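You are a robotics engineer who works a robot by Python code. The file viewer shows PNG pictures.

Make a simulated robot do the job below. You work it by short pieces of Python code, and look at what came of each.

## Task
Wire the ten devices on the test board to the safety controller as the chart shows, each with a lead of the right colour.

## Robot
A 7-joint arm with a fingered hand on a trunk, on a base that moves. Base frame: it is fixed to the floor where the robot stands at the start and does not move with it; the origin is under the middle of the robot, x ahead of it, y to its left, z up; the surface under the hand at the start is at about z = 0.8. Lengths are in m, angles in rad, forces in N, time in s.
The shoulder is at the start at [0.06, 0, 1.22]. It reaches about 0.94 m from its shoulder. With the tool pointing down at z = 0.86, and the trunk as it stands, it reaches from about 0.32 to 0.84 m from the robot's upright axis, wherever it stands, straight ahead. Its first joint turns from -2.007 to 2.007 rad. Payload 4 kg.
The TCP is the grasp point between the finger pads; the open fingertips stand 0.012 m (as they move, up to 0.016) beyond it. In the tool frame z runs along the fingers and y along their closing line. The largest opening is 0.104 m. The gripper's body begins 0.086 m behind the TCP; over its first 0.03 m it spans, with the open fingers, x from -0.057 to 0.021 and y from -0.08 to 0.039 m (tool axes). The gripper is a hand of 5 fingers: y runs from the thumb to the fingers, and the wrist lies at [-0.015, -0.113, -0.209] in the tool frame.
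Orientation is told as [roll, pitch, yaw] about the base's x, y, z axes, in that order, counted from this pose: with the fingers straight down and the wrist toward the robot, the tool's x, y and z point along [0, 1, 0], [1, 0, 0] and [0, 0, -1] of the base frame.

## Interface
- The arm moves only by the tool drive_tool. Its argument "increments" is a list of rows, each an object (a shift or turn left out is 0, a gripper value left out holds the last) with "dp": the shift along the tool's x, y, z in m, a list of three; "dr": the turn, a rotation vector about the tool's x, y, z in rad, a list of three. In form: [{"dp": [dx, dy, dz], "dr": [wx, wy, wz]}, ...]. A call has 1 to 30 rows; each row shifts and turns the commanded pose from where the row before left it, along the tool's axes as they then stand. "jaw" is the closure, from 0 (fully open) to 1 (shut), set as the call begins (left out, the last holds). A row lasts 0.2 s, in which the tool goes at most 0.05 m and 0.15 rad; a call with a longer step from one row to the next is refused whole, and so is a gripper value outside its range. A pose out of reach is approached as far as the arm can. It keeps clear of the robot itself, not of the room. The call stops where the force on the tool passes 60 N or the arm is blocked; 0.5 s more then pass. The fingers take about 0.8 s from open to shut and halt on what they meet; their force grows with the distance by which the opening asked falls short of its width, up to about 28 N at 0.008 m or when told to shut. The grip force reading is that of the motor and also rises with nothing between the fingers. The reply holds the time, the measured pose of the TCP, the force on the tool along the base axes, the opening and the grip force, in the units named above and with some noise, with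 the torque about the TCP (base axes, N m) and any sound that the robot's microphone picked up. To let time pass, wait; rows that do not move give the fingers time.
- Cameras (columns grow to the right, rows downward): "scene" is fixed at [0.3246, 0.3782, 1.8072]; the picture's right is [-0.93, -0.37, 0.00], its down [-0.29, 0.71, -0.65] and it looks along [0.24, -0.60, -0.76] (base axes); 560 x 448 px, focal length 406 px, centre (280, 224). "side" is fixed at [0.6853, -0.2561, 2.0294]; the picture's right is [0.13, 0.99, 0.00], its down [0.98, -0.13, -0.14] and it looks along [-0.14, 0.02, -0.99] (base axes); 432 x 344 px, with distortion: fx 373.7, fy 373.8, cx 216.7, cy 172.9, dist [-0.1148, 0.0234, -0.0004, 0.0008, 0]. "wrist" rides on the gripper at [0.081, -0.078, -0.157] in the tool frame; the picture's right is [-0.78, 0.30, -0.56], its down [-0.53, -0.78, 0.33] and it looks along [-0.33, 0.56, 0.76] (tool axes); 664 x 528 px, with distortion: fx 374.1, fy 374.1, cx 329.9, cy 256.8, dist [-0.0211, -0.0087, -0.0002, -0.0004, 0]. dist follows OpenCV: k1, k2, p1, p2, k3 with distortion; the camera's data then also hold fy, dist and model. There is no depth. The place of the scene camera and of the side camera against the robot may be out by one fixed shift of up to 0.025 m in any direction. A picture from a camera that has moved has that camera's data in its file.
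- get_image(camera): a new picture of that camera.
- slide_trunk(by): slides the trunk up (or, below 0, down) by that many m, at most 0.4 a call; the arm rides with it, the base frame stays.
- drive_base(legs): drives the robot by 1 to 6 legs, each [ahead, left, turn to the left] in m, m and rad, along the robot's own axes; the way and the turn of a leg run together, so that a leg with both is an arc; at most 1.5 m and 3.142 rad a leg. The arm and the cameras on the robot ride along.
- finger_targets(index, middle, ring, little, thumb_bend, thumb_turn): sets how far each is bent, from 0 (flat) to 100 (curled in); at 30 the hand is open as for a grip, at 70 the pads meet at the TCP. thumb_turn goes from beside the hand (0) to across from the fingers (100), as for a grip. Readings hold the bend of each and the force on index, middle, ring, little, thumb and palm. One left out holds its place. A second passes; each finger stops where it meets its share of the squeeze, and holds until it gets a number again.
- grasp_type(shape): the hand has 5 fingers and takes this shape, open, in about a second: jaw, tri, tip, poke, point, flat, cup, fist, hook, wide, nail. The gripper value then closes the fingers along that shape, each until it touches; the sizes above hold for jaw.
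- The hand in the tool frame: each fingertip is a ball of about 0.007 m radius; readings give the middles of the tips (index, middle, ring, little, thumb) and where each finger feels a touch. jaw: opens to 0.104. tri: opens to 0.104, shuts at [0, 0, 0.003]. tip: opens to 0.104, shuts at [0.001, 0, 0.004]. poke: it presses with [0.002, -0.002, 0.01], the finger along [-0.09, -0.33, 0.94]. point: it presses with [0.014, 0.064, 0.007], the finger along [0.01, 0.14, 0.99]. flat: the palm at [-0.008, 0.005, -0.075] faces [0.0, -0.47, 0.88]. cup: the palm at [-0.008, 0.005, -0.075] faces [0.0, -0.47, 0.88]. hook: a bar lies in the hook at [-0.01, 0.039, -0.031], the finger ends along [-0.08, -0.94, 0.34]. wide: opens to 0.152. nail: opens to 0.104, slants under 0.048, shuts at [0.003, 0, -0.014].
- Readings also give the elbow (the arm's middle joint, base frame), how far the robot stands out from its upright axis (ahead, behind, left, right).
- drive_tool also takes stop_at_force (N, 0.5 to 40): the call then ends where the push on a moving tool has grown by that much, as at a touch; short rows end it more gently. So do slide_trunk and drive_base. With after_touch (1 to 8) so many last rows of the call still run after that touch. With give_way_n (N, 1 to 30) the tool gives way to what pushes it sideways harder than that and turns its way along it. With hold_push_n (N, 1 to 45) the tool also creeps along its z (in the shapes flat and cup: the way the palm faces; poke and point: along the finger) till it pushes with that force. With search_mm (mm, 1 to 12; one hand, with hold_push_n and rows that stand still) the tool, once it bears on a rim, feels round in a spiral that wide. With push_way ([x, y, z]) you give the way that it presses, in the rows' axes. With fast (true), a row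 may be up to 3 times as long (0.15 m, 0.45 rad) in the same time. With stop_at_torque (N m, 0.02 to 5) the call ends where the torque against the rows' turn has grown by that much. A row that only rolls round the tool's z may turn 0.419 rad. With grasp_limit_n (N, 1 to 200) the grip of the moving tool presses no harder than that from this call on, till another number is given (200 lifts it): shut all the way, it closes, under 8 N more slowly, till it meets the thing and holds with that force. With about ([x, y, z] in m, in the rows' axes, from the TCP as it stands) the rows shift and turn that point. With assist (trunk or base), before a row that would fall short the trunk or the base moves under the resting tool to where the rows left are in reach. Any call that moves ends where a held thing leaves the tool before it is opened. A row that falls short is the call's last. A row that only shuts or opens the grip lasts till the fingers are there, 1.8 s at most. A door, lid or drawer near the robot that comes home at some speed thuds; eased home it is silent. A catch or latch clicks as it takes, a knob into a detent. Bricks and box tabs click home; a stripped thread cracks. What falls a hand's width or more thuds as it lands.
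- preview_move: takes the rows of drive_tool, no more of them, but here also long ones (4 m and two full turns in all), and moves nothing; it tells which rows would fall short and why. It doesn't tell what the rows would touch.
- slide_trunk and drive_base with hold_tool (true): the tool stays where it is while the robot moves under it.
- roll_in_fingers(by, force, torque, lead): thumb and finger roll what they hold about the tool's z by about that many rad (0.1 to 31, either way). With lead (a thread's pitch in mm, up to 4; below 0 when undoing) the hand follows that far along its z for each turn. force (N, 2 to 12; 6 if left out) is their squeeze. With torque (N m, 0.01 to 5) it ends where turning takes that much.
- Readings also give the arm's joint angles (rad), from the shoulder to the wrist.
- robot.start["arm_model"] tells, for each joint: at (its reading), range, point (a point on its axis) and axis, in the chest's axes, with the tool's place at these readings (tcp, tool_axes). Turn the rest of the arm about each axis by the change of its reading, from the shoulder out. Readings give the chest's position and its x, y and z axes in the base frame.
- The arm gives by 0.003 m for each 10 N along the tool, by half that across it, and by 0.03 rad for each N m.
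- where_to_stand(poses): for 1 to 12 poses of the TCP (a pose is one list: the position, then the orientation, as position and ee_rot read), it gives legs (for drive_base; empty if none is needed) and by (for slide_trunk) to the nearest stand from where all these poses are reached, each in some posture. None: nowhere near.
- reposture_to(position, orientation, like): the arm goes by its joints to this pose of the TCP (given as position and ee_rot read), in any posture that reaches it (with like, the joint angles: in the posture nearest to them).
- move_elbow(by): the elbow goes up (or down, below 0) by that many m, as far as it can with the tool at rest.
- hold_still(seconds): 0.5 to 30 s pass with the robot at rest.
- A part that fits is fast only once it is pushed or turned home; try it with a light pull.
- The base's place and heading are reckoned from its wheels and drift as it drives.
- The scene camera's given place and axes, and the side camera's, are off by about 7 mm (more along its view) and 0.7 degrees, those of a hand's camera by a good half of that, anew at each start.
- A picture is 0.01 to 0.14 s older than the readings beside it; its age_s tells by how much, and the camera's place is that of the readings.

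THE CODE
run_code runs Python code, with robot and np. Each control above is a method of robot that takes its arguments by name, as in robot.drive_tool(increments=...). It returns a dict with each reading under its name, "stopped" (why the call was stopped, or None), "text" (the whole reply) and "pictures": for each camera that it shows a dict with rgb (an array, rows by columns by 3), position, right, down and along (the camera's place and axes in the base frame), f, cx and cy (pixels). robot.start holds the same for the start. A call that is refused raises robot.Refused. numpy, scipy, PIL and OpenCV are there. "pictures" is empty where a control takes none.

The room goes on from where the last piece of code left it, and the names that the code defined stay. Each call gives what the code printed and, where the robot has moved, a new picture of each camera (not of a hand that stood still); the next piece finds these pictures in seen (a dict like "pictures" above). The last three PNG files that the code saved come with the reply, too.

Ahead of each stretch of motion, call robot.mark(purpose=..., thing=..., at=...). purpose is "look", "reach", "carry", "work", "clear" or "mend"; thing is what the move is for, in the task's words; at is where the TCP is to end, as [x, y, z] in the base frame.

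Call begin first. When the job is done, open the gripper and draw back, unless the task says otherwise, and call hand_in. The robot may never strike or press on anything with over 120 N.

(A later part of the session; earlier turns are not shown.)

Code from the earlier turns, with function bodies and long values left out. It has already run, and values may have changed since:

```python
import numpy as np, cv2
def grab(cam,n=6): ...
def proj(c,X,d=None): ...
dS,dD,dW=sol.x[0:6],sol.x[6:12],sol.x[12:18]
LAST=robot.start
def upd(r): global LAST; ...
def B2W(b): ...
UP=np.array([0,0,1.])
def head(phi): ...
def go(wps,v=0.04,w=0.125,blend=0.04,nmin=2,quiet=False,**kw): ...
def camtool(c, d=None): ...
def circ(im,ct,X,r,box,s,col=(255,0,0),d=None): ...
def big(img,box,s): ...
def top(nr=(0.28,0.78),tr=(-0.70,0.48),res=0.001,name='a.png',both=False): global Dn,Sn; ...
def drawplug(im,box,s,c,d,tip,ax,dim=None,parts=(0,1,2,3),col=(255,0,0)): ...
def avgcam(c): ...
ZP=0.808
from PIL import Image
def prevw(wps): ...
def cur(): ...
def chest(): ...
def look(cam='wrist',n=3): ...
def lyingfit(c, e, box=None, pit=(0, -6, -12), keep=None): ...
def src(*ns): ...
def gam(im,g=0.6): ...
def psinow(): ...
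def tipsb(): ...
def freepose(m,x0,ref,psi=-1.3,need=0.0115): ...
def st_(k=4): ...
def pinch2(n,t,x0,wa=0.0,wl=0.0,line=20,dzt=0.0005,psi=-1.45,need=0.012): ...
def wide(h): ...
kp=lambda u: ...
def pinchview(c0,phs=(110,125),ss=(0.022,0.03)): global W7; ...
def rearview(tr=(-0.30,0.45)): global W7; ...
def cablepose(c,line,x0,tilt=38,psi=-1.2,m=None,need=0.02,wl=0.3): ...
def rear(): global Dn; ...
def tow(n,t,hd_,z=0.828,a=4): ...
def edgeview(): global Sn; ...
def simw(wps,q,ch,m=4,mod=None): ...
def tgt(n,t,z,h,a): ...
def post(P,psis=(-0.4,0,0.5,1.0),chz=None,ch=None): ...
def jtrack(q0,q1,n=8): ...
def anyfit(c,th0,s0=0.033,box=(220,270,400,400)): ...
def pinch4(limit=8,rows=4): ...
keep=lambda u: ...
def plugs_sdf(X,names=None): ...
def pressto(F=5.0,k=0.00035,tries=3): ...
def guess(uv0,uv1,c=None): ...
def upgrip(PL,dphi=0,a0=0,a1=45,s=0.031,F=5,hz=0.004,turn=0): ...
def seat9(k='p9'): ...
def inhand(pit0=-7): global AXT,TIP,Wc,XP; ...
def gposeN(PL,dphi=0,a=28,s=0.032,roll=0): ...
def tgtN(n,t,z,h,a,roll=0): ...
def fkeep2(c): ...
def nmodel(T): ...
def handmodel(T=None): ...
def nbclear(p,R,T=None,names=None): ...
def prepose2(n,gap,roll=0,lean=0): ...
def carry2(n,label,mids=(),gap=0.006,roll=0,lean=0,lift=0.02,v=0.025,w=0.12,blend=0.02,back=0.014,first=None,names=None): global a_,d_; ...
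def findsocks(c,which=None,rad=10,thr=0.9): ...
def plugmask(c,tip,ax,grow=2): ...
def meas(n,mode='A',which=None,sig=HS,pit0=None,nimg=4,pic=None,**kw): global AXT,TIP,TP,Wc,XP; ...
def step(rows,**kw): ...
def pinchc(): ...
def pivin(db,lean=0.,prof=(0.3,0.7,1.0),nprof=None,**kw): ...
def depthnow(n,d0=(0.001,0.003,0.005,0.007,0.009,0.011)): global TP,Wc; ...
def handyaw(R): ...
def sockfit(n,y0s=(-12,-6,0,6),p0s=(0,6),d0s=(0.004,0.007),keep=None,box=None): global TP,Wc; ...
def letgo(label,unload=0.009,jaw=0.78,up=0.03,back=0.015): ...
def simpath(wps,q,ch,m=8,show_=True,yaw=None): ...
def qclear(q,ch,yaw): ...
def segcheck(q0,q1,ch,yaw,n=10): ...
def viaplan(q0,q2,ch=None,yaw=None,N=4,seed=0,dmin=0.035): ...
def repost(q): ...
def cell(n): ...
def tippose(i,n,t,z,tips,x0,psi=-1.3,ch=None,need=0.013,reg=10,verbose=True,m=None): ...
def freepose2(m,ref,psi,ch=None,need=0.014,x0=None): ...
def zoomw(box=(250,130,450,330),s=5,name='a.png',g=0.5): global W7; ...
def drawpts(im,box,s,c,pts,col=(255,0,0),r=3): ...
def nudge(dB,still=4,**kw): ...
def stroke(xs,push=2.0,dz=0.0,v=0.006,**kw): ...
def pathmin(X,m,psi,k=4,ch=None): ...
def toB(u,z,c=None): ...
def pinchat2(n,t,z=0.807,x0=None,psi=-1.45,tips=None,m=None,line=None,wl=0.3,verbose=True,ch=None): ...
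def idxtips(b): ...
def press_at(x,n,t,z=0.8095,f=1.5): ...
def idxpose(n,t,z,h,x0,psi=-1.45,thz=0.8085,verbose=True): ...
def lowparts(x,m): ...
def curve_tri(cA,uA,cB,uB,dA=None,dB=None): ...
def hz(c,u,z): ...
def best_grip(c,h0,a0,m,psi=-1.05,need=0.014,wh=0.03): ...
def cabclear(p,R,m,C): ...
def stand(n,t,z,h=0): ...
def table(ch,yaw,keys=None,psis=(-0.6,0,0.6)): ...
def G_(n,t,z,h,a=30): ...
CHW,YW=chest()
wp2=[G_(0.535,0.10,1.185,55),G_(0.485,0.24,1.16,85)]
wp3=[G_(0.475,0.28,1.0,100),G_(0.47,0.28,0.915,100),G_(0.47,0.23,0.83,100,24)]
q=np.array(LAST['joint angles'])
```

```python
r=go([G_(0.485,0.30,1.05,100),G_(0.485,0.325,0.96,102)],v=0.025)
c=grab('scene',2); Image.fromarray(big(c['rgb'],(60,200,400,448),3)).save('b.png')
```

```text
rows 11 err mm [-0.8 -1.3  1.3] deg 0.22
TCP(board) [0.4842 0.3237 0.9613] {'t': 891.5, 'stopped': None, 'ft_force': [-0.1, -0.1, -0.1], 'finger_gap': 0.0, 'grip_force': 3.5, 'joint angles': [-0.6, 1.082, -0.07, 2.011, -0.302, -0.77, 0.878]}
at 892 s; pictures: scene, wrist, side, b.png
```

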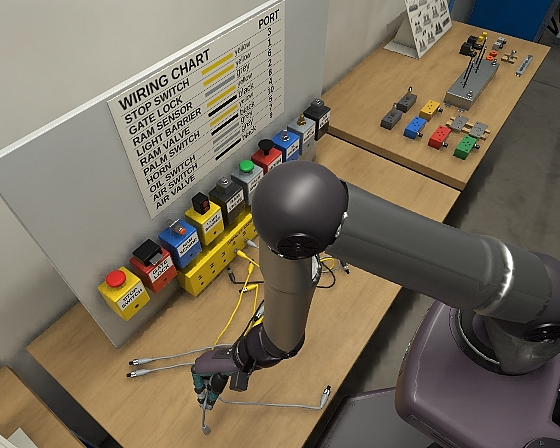

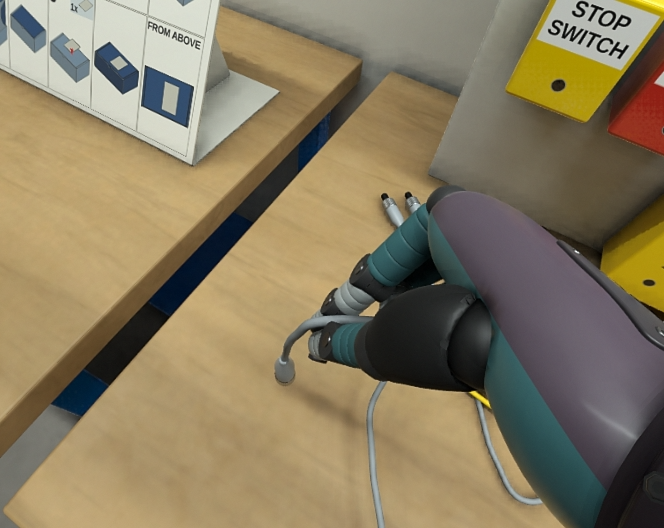

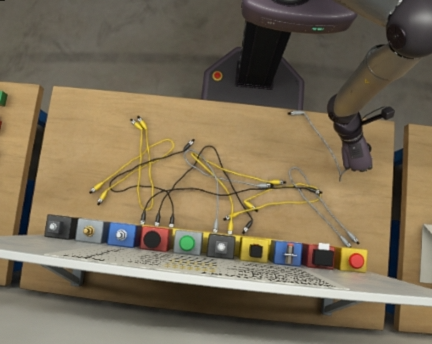

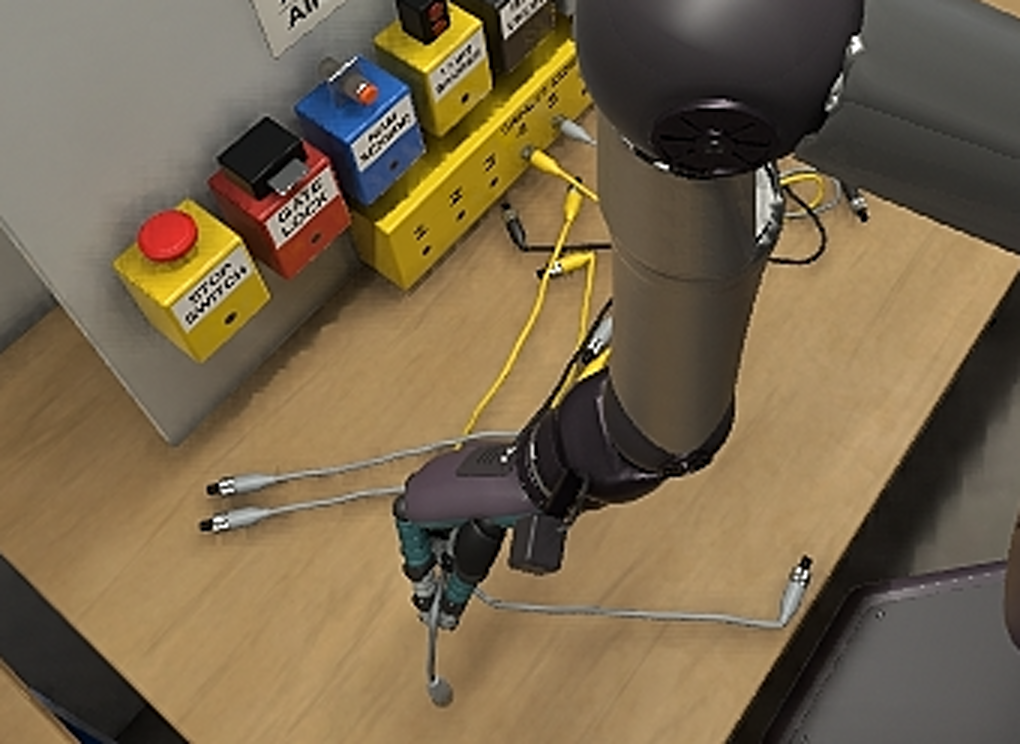

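```python
CHW,YW=chest(); q=np.array(LAST['joint angles'])
w1=[G_(0.53,0.29,1.10,90),G_(0.53,0.15,1.16,80),G_(0.505,-0.14,1.17,75)]
w2=[G_(0.47,0.08,1.08,70),G_(0.50,0.24,0.96,50),G_(0.56,0.34,0.925,30)]
w3=[G_(0.52,0.33,0.85,25,26)]
simpath(w1+w2+w3,q,CHW); prevw(w1+w2+w3)
```

```text
0 [0.53 0.29 1.1 ] [-0.55  0.65 -0.09  2.12 -0.27 -0.44  0.99] margin 0.53 step 0.05 E [0.3  0.13 1.6 ] W [0.42 0.17 1.27] arm/board 0.299 hand 0.152 chest 0.151
1 [0.53 0.15 1.16] [-0.17  0.38 -0.05  2.31 -0.63 -0.39  1.17] margin 0.35 step 0.07 E [0.24 0.04 1.65] W [0.4  0.05 1.33] arm/board 0.329 hand 0.155 chest 0.174
2 [ 0.505 -0.14   1.17 ] [ 0.54  0.47 -0.28  2.1  -1.67 -0.82  1.61] margin 0.32 step 0.17 E [ 0.26 -0.06  1.63] W [ 0.37 -0.22  1.34] arm/board 0.349 hand 0.194 chest 0.163
3 [0.47 0.08 1.08] [-0.03  0.64 -0.08  2.51 -0.32 -0.81  0.84] margin 0.14 step 0.20 E [0.33 0.03 1.6 ] W [0.33 0.01 1.25] arm/board 0.383 hand 0.222 chest 0.081
4 [0.5  0.24 0.96] [-0.62  1.1   0.12  2.08  0.83 -0.9   0.71] margin 0.16 step 0.19 E [0.37 0.2  1.48] W [0.34 0.22 1.13] arm/board 0.358 hand 0.172 chest 0.079
5 [0.56  0.34  0.925] [-0.72  1.29  0.23  1.51  1.53 -0.96  0.27] margin 0.63 step 0.10 E [0.37 0.24 1.42] W [0.4  0.38 1.1 ] arm/board 0.300 hand 0.137 chest 0.130
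6 [0.52 0.33 0.85] [-0.76  1.47  0.26  1.4   1.6  -1.    0.31] margin 1.01 step 0.02 E [0.37 0.26 1.36] W [0.38 0.39 1.03] arm/board 0.303 hand 0.067 chest 0.186
every row is in reach
at 893 s; pictures: scene, wrist, side
```

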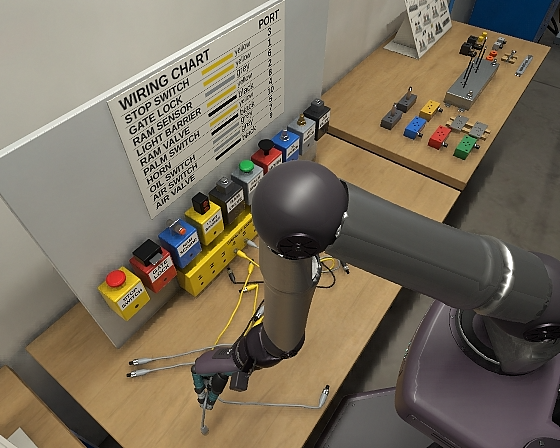

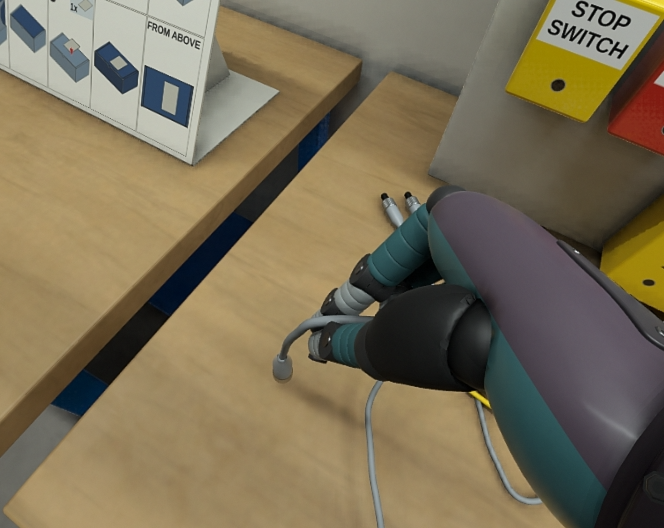

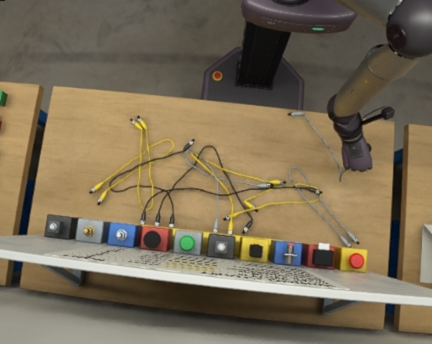

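```python
robot.mark(purpose='mend',thing='grey lead: draw its plug away from the bench edge',at=[float(x) for x in w1[-1][0]])
w1=[G_(0.535,0.30,1.10,90),G_(0.54,0.15,1.165,80),G_(0.515,-0.14,1.175,75)]
r=go(w1,v=0.03)
robot.hold_still(seconds=0.5) if False else None
top(both=True)
```

```text
rows 22 err mm [ 1.3  0.6 -0.8] deg 0.37
TCP(board) [ 0.5163 -0.1394  1.1742] {'t': 898.8, 'stopped': None, 'ft_force': [-0.7, 0.7, 0.1], 'finger_gap': 0.0, 'grip_force': 4.1, 'joint angles': [0.567, 0.464, -0.22, 2.075, -1.709, -0.789, 1.663]}
at 902 s; pictures: scene, wrist, side, a.png
```

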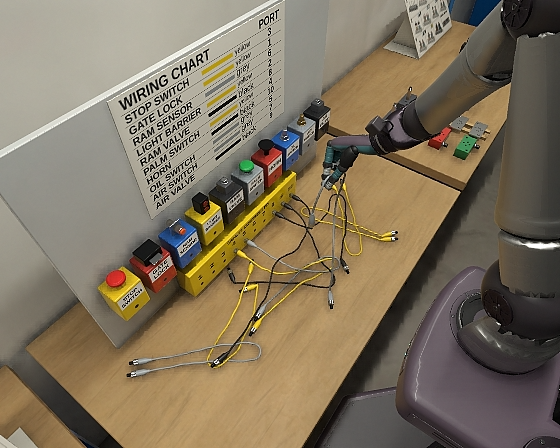

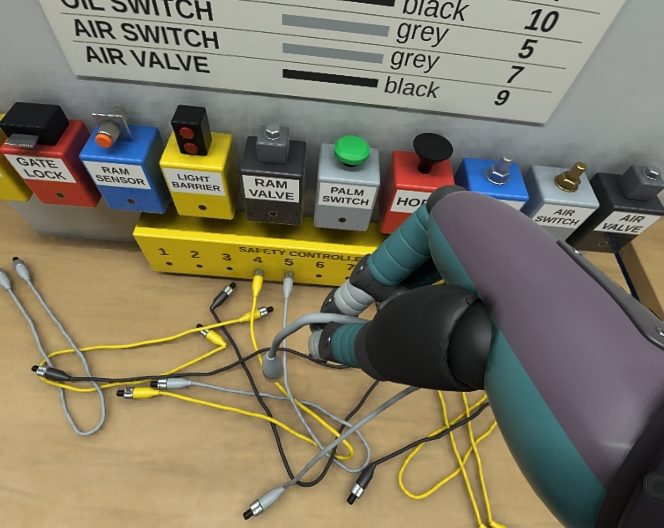

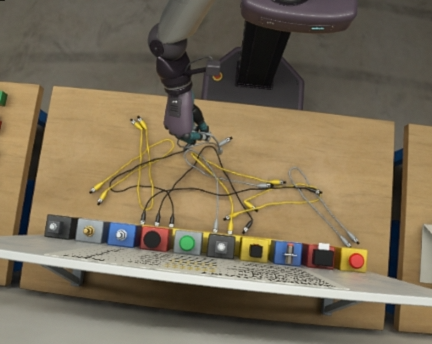

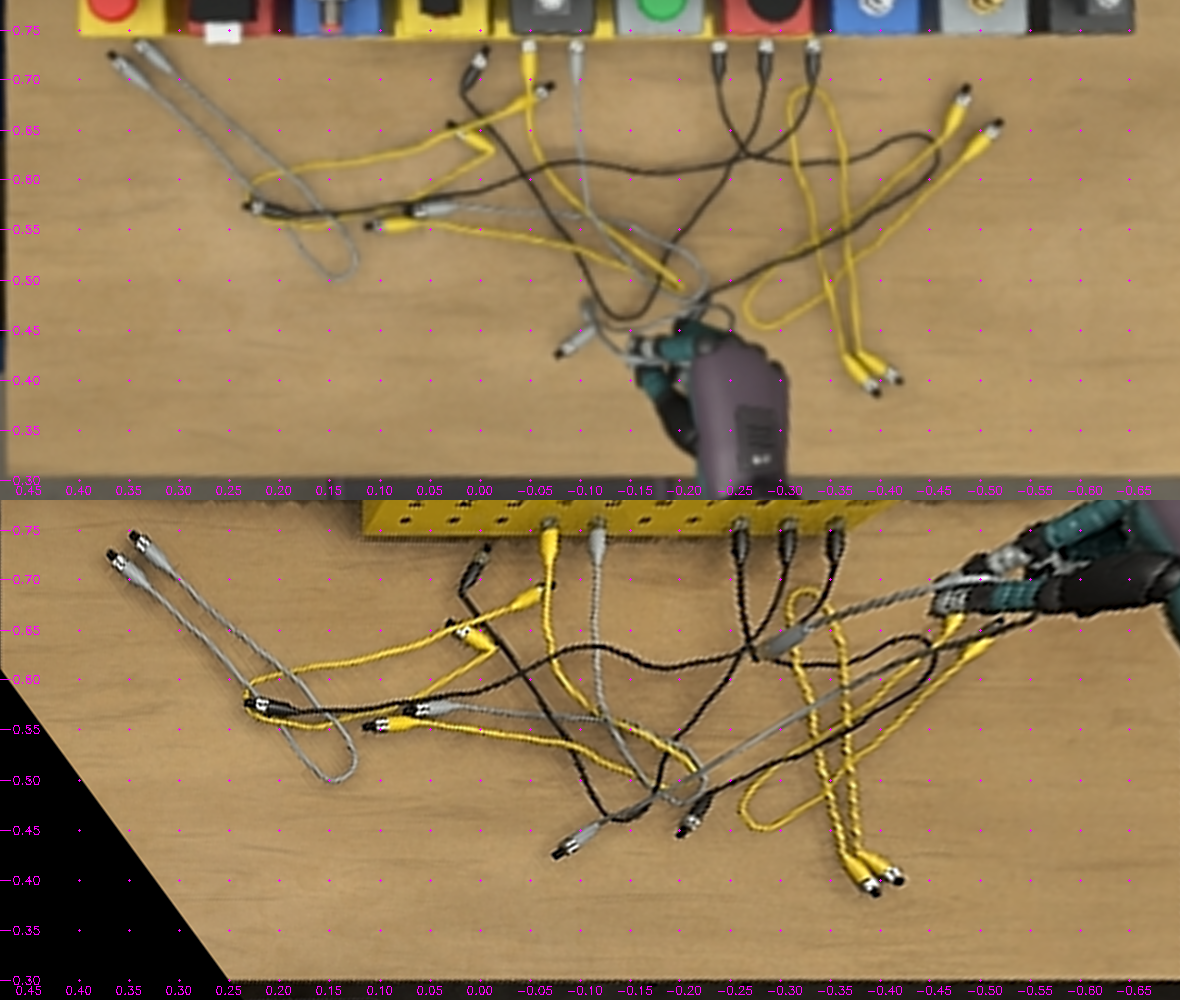

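```python
robot.mark(purpose='mend',thing='grey lead: lay it out along the table',at=[float(x) for x in w3[-1][0]])
w2=[G_(0.52,0.06,1.165,75),G_(0.505,0.17,1.06,65),G_(0.52,0.27,0.97,50)]
r=go(w2,v=0.025)
top(both=True)
```

```text
rows 22 err mm [ 1.6 -1.9 -1.5] deg 0.1
TCP(board) [0.5216 0.2681 0.9685] {'t': 907.7, 'stopped': None, 'ft_force': [0.0, 0.6, -0.6], 'finger_gap': 0.0, 'grip_force': 3.4, 'joint angles': [-0.848, 1.063, -0.091, 1.998, 0.935, -0.688, 0.75]}
at 909 s; pictures: scene, wrist, side, a.png
```

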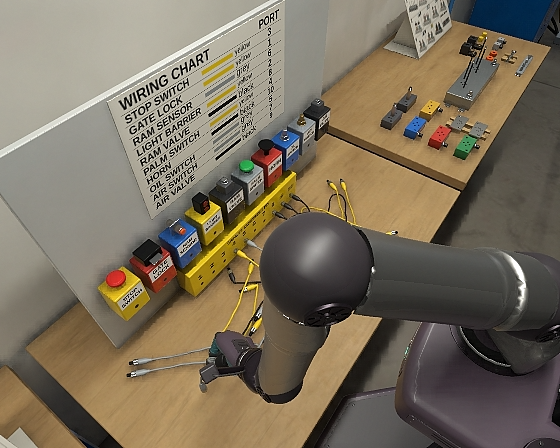

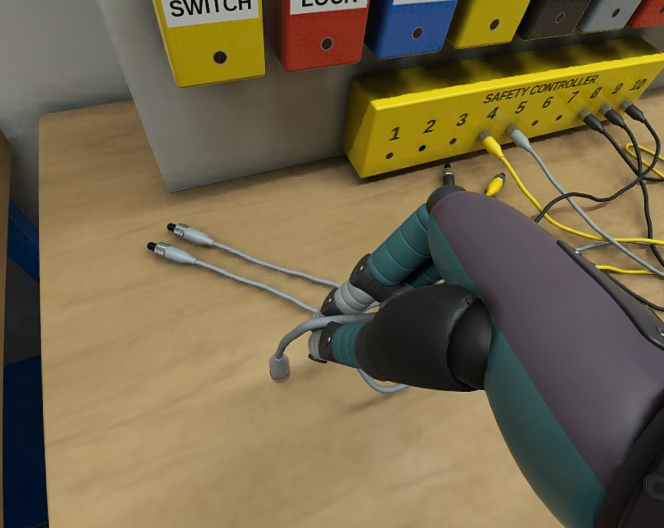

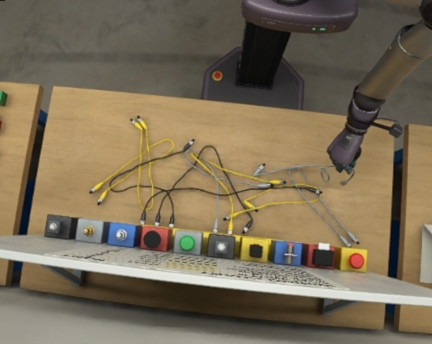

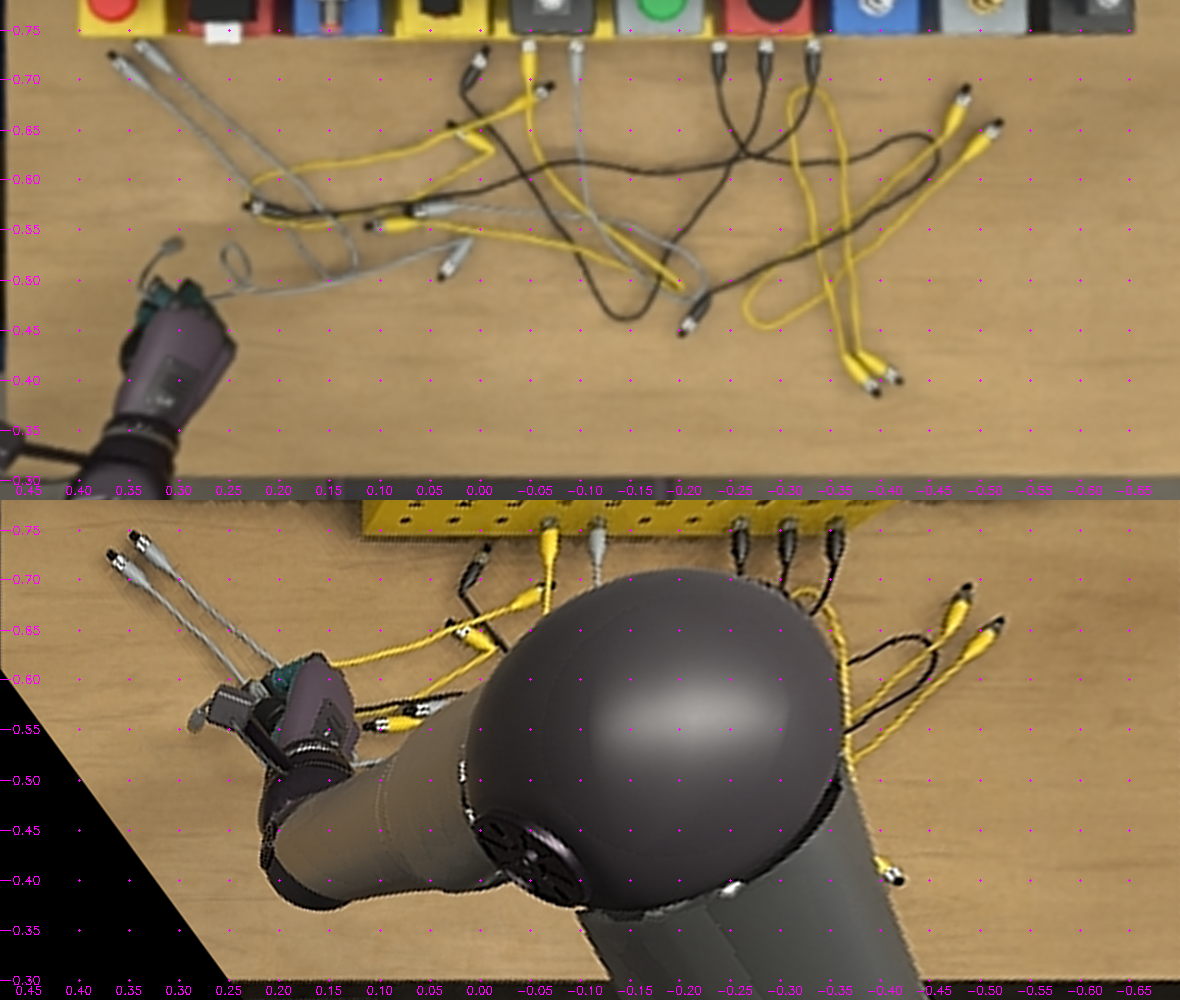

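```python
c=grab('side',8); Image.fromarray(big(c['rgb'],(230,120,380,230),8)).save('b.png')
top(nr=(0.30,0.78),tr=(-0.25,0.48),res=0.0007)
```

```text
at 909 s; pictures: b.png, a.png
```

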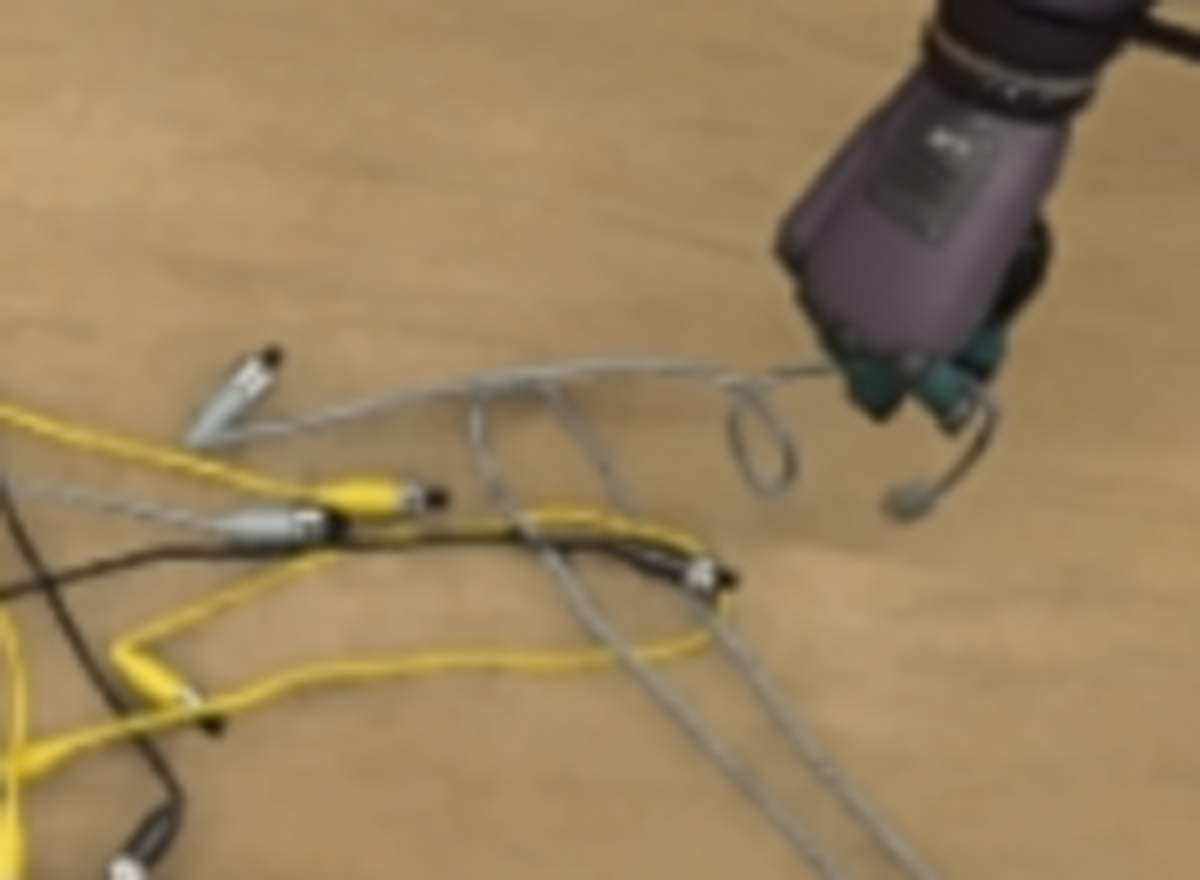

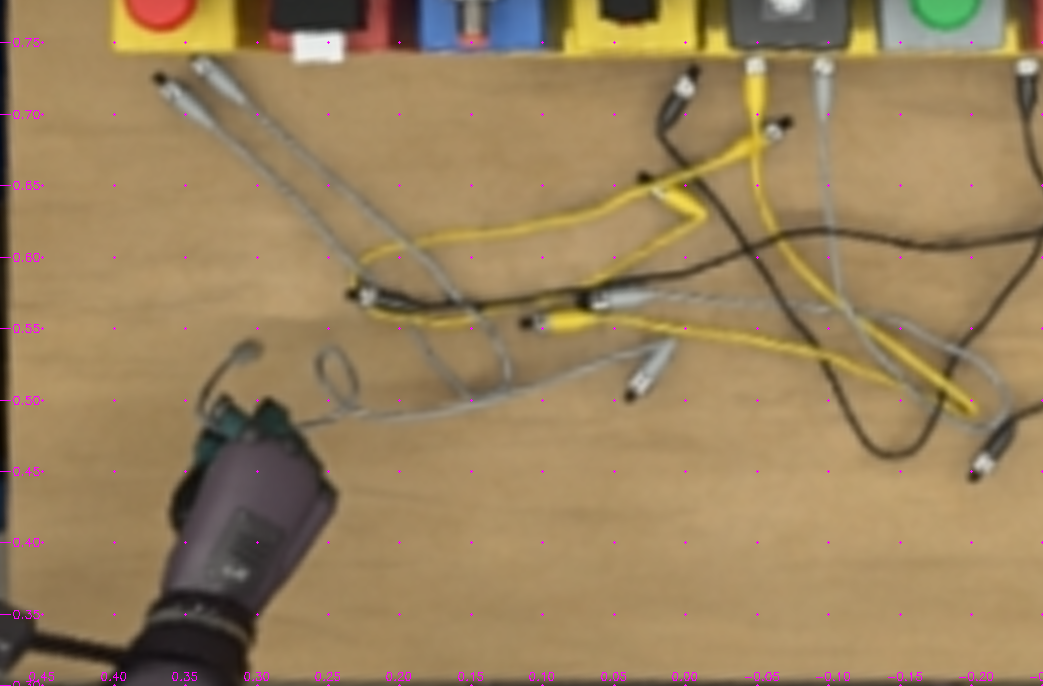

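```python
r=go([G_(0.555,0.36,0.92,32)],v=0.02)
top(nr=(0.30,0.78),tr=(-0.25,0.48),res=0.0007)
```

```text
rows 8 err mm [ 0.3  0.5 -0.1] deg 0.63
TCP(board) [0.5553 0.3605 0.9199] {'t': 911.1, 'stopped': None, 'ft_force': [-0.2, 0.4, 0.5], 'finger_gap': 0.0, 'grip_force': 3.8, 'joint angles': [-0.906, 1.285, 0.033, 1.473, 1.721, -0.815, 0.23]}
at 911 s; pictures: scene, wrist, side, a.png
```

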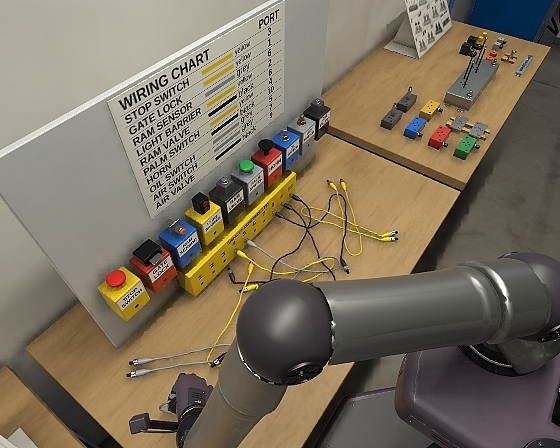

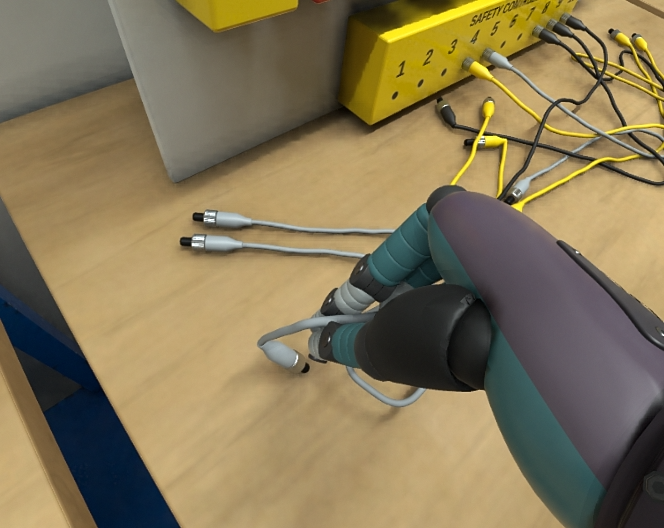

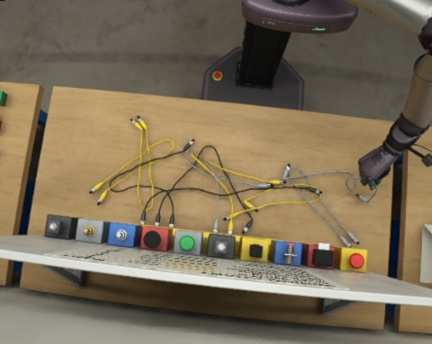

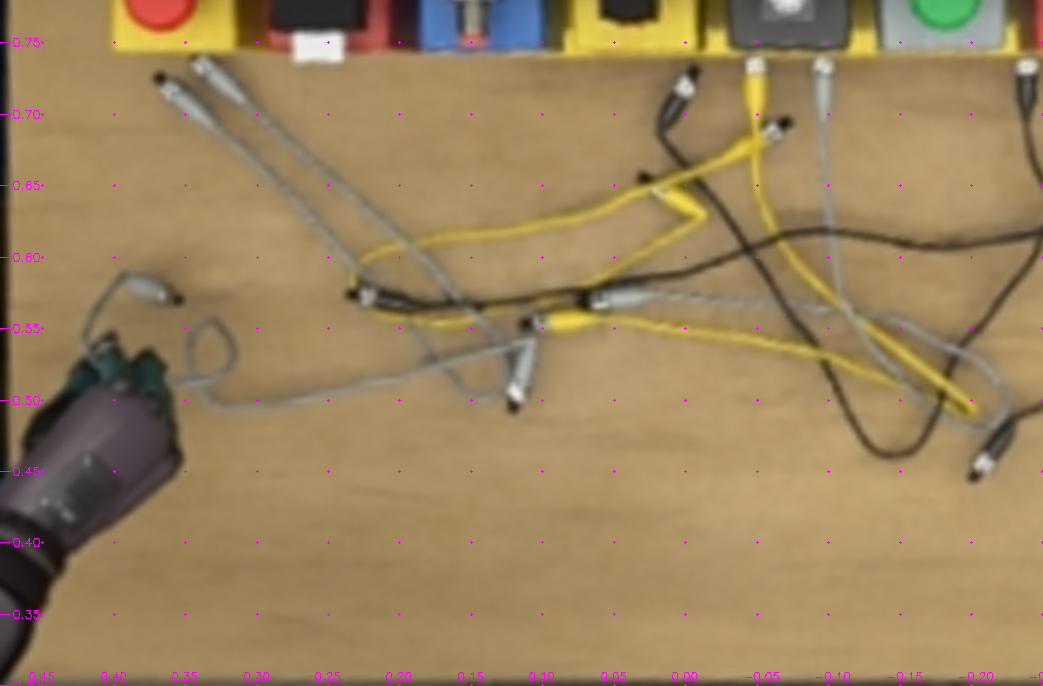

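```python
r=go([G_(0.505,0.335,0.915,35),G_(0.475,0.325,0.865,38,27)],v=0.015)
top(nr=(0.30,0.78),tr=(-0.25,0.48),res=0.0007)
```

```text
rows 10 err mm [-0.4 -0.1  0.2] deg 0.41
TCP(board) [0.4746 0.3249 0.8652] {'t': 914.3, 'stopped': None, 'ft_force': [0.3, 0.1, -0.8], 'finger_gap': 0.0, 'grip_force': 3.8, 'joint angles': [-1.04, 1.363, -0.024, 1.658, 1.517, -0.738, 0.552]}
at 914 s; pictures: scene, wrist, side, a.png
```

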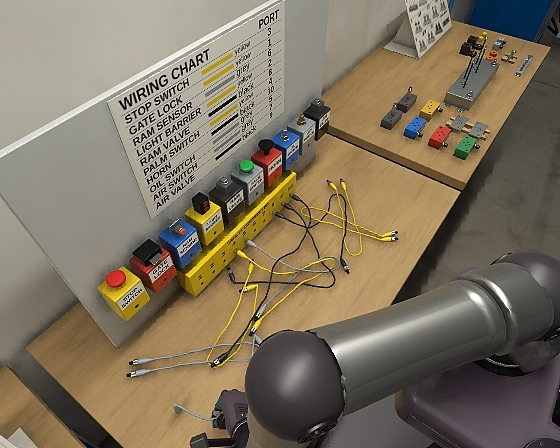

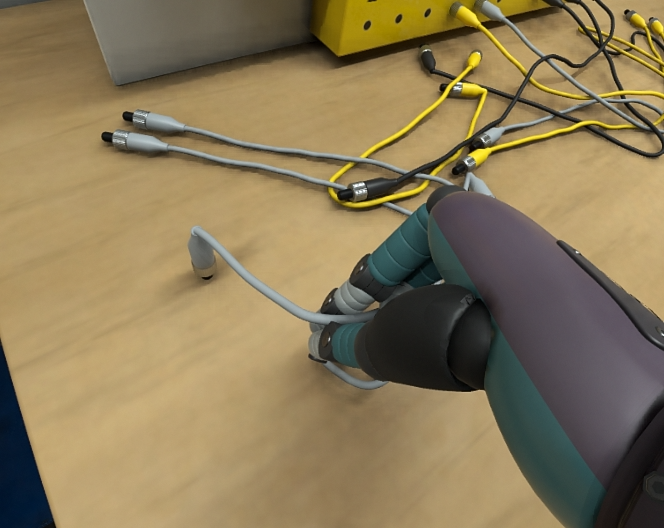

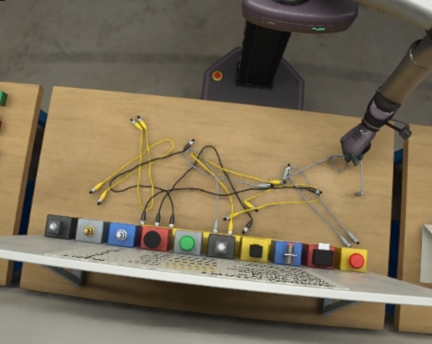

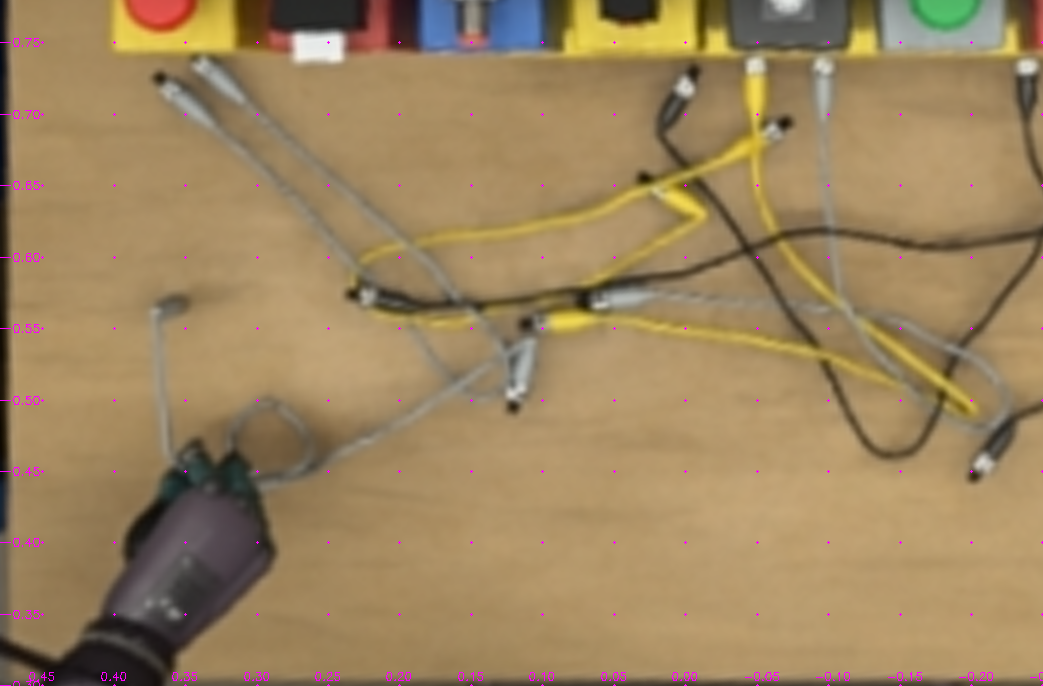

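```python
r=go([G_(0.45,0.32,0.858,38,26),G_(0.432,0.318,0.838,38,24)],v=0.01)
top(nr=(0.30,0.78),tr=(-0.25,0.48),res=0.0007)
```

```text
rows 8 err mm [-0.4  1.7  1.5] deg 0.28
TCP(board) [0.4316 0.3197 0.8395] {'t': 916.2, 'stopped': None, 'ft_force': [-1.0, -0.2, -0.2], 'finger_gap': 0.0, 'grip_force': 3.4, 'joint angles': [-1.07, 1.419, 0.023, 1.663, 1.543, -0.759, 0.565]}
at 916 s; pictures: scene, wrist, side, a.png
```

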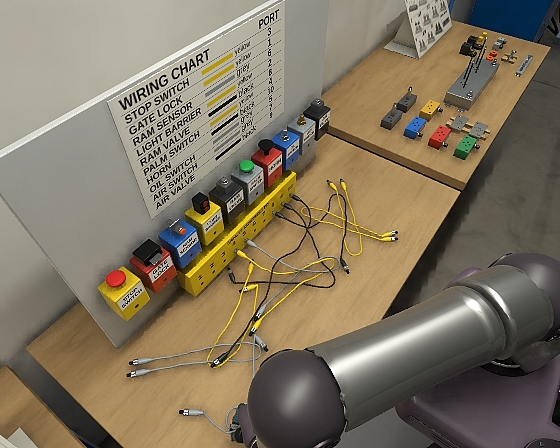

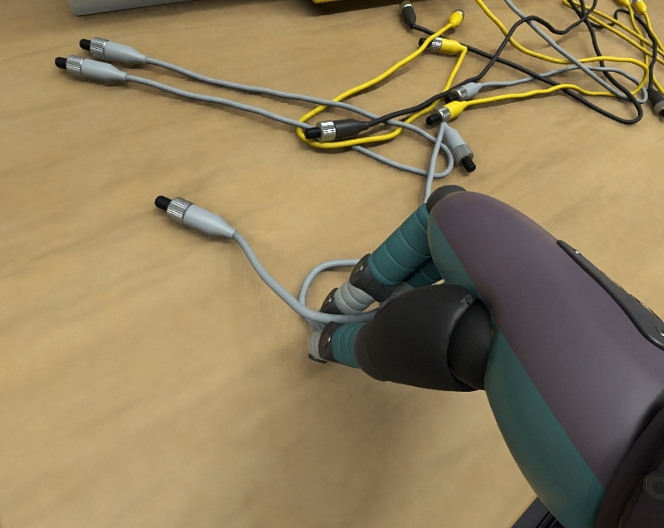

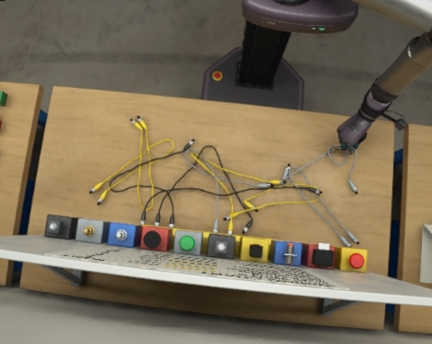

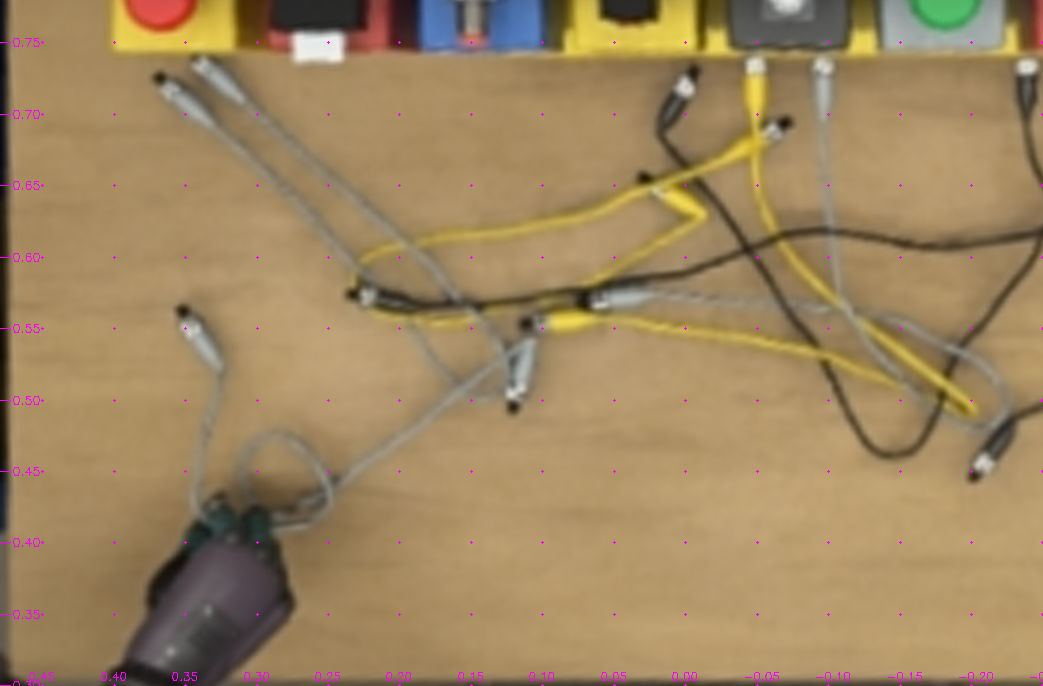

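```python
import linecache
p,R=cur()
robot.mark(purpose='clear',thing='grey lead',at=[float(x) for x in p+UP*0.05])
r=go([(p-UP*0.008,R)],v=0.01)
r=upd(robot.drive_tool(increments=[dict(dp=[0,0,0])]*2,jaw=0.7))
r=go([(p+UP*0.03,R)],v=0.012)
top(nr=(0.30,0.78),tr=(-0.25,0.48),res=0.0007)
```

```text
rows 3 err mm [ 2.1 -1.5 -2.6] deg 0.0
TCP(board) [0.4338 0.3182 0.8289] {'t': 917.0, 'stopped': None, 'ft_force': [-0.1, -0.8, 0.5], 'finger_gap': 0.0, 'grip_force': 3.5, 'joint angles': [-1.07, 1.442, 0.023, 1.644, 1.538, -0.757, 0.572]}
rows 6 err mm [-0.7  0.8 -0.2] deg 0.17
TCP(board) [0.4309 0.3206 0.8693] {'t': 920.0, 'stopped': None, 'ft_force': [0.1, -0.1, 0.0], 'finger_gap': 0.0318, 'grip_force': 0.0, 'joint angles': [-1.063, 1.328, 0.04, 1.735, 1.56, -0.773, 0.539]}
at 920 s; pictures: scene, wrist, side, a.png
```

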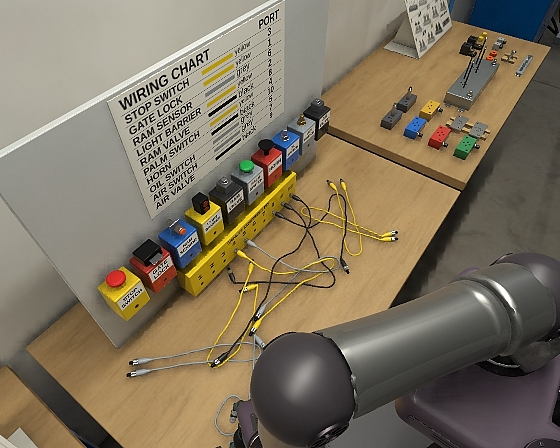

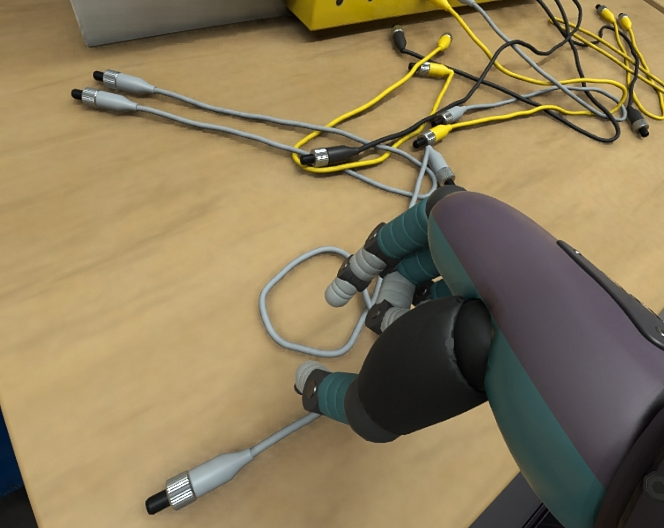

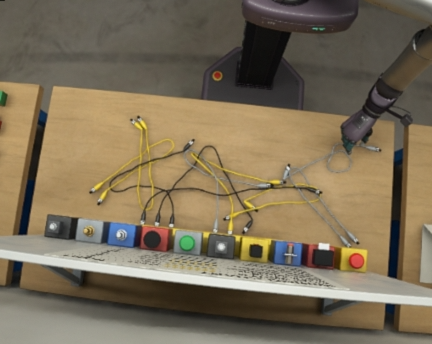

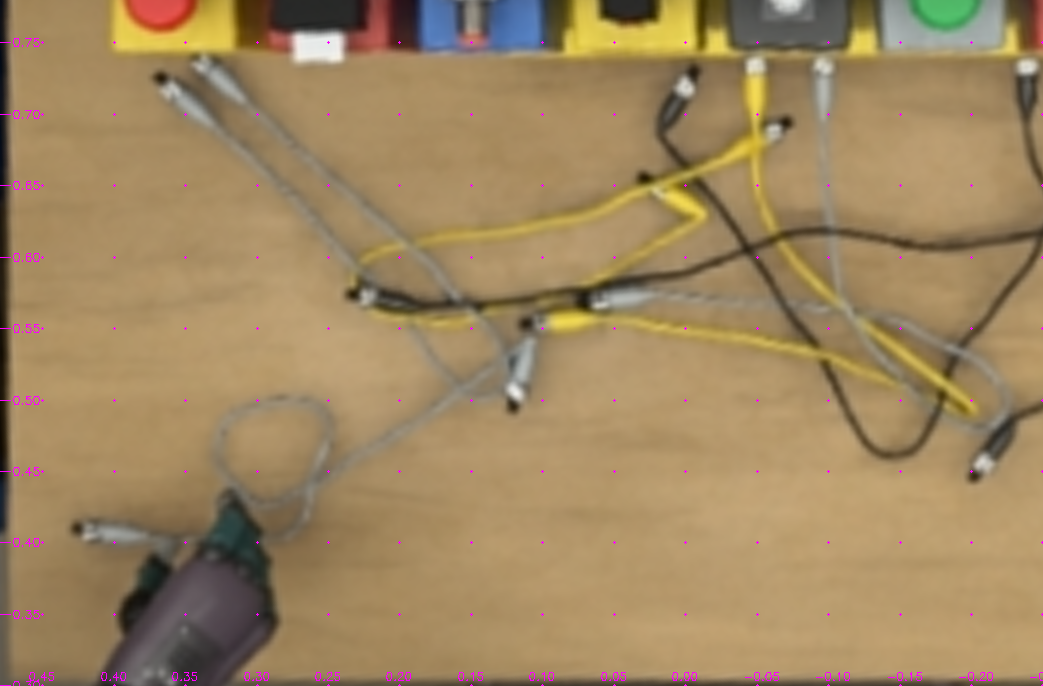

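```python
Wh=avgcam(look(n=3)[0])
PL=guess((148,505),(250,455)); print(PL)
xl,fl=lyingfit(Wh,PL); PL=xl[:3].copy()
g,R=gposeN(PL,0,26); q=np.array(LAST['joint angles']); CHW,YW=chest()
simpath([(g+UP*0.035,R),(g,R)],q,CHW)
robot.mark(purpose='reach',thing='grey lead to port 7',at=[float(x) for x in g])
r=upd(robot.grasp_type(shape='nail'))
r=go([(g+UP*0.032-head(PL[2])*0.004,R)],v=0.025,jaw=0.78,grasp_limit_n=8); print(r['fingertips'],tipsb()[[0,4]])
```

```text
[ 0.414  0.431 81.573]
lying [ 4.1320e-01  4.3150e-01  8.3744e+01  8.4843e+00 -1.0000e-03] cost 15
0 [0.411 0.404 0.829] [-1.12  1.46 -0.07  1.71  0.62 -0.75  0.79] margin 0.81 step 0.12 E [0.27 0.33 1.36] W [0.29 0.31 1.01] arm/board 0.408 hand 0.046 chest 0.147
1 [0.411 0.404 0.794] [-1.12  1.56 -0.07  1.62  0.62 -0.76  0.79] margin 0.84 step 0.01 E [0.27 0.33 1.32] W [0.29 0.31 0.98] arm/board 0.408 hand 0.011 chest 0.148
rows 9 err mm [-0.9 -2.2  0.8] deg 0.43
TCP(board) [0.4099 0.398  0.8269] {'t': 923.3, 'stopped': None, 'ft_force': [-0.1, -0.5, 0.2], 'finger_gap': 0.0231, 'grip_force': 0.0, 'joint angles': [-1.134, 1.473, -0.084, 1.716, 0.618, -0.757, 0.806]}
[[0.0023, 0.0188, -0.0137], [-0.0092, -0.0043, -0.047], [-0.0259, -0.0066, -0.0549], [-0.0364, -0.0077, -0.0619], [0.0027, -0.0192, -0.0154]] [[0.4281 0.3922 0.8403]
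 [0.3903 0.3958 0.8419]]
at 923 s; pictures: scene, wrist, side
```

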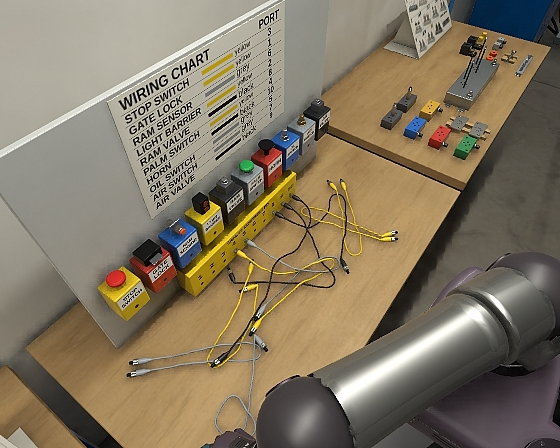

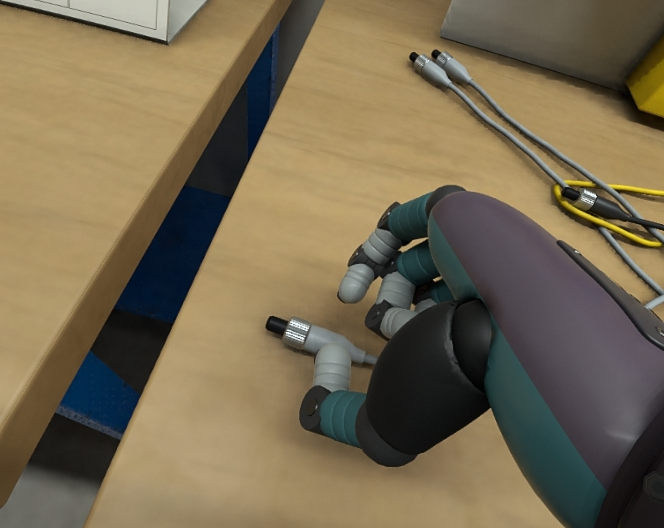

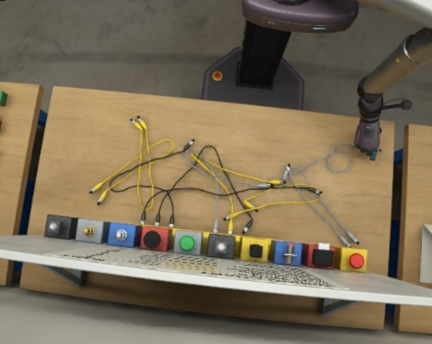

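```python
def seeN(PL,dphi=0,a=26,s=0.032,roll=0,pit=(0,6,-8),keep=None):
    global Wh
    Wh=avgcam(look(n=4)[0]); ct=camtool(Wh); ut=proj(ct,Wh['tips'][4],dW); ui=proj(ct,Wh['tips'][0],dW)
    kp=keep or (lambda u:(np.linalg.norm(u-ut,axis=1)>22)&(np.linalg.norm(u-ui,axis=1)>16)&~((u[:,0]>ut[0]-22)&(u[:,1]>ut[1]))&(u[:,0]<368))
    xl,fl=lyingfit(Wh,PL,pit=pit,keep=kp); x=xl[:3].copy()
    u0=proj(Wh,B2W([x[0],x[1],ZP])-0.028*head(x[2]),dW); u0=np.clip(u0,[110,95],[554,433])
    box=(int(u0[0]-110),int(u0[1]-95),int(u0[0]+110),int(u0[1]+95)); im=gam(big(Wh['rgb'],box,4),0.8); drawplug(im,box,4,Wh,dW,*fl(xl)[:2])
    g,R=gposeN(x,dphi,a,s,roll)
    for k in (0,4): circ(im,Wh,g+R@Wh['tips'][k],0.0075,box,4,(0,255,0),dW)
    circ(im,Wh,g+R@(Wh['tips'][4]+[0,-0.0255,-0.008]),0.009,box,4,(0,255,255),dW); circ(im,Wh,g+R@(Wh['tips'][0]+[0,0.015,-0.010]),0.008,box,4,(0,255,255),dW)
    Image.fromarray(im).save('a.png'); print('shift',((x-PL)*[1e3,1e3,1]).round(1)); return x
PL=seeN(PL)
```

```text
lying [4.1330e-01 4.3040e-01 8.4066e+01 7.4150e-01 6.0000e-04] cost 13
shift [ 0.1 -1.1  0.3]
at 923 s; pictures: a.png
```

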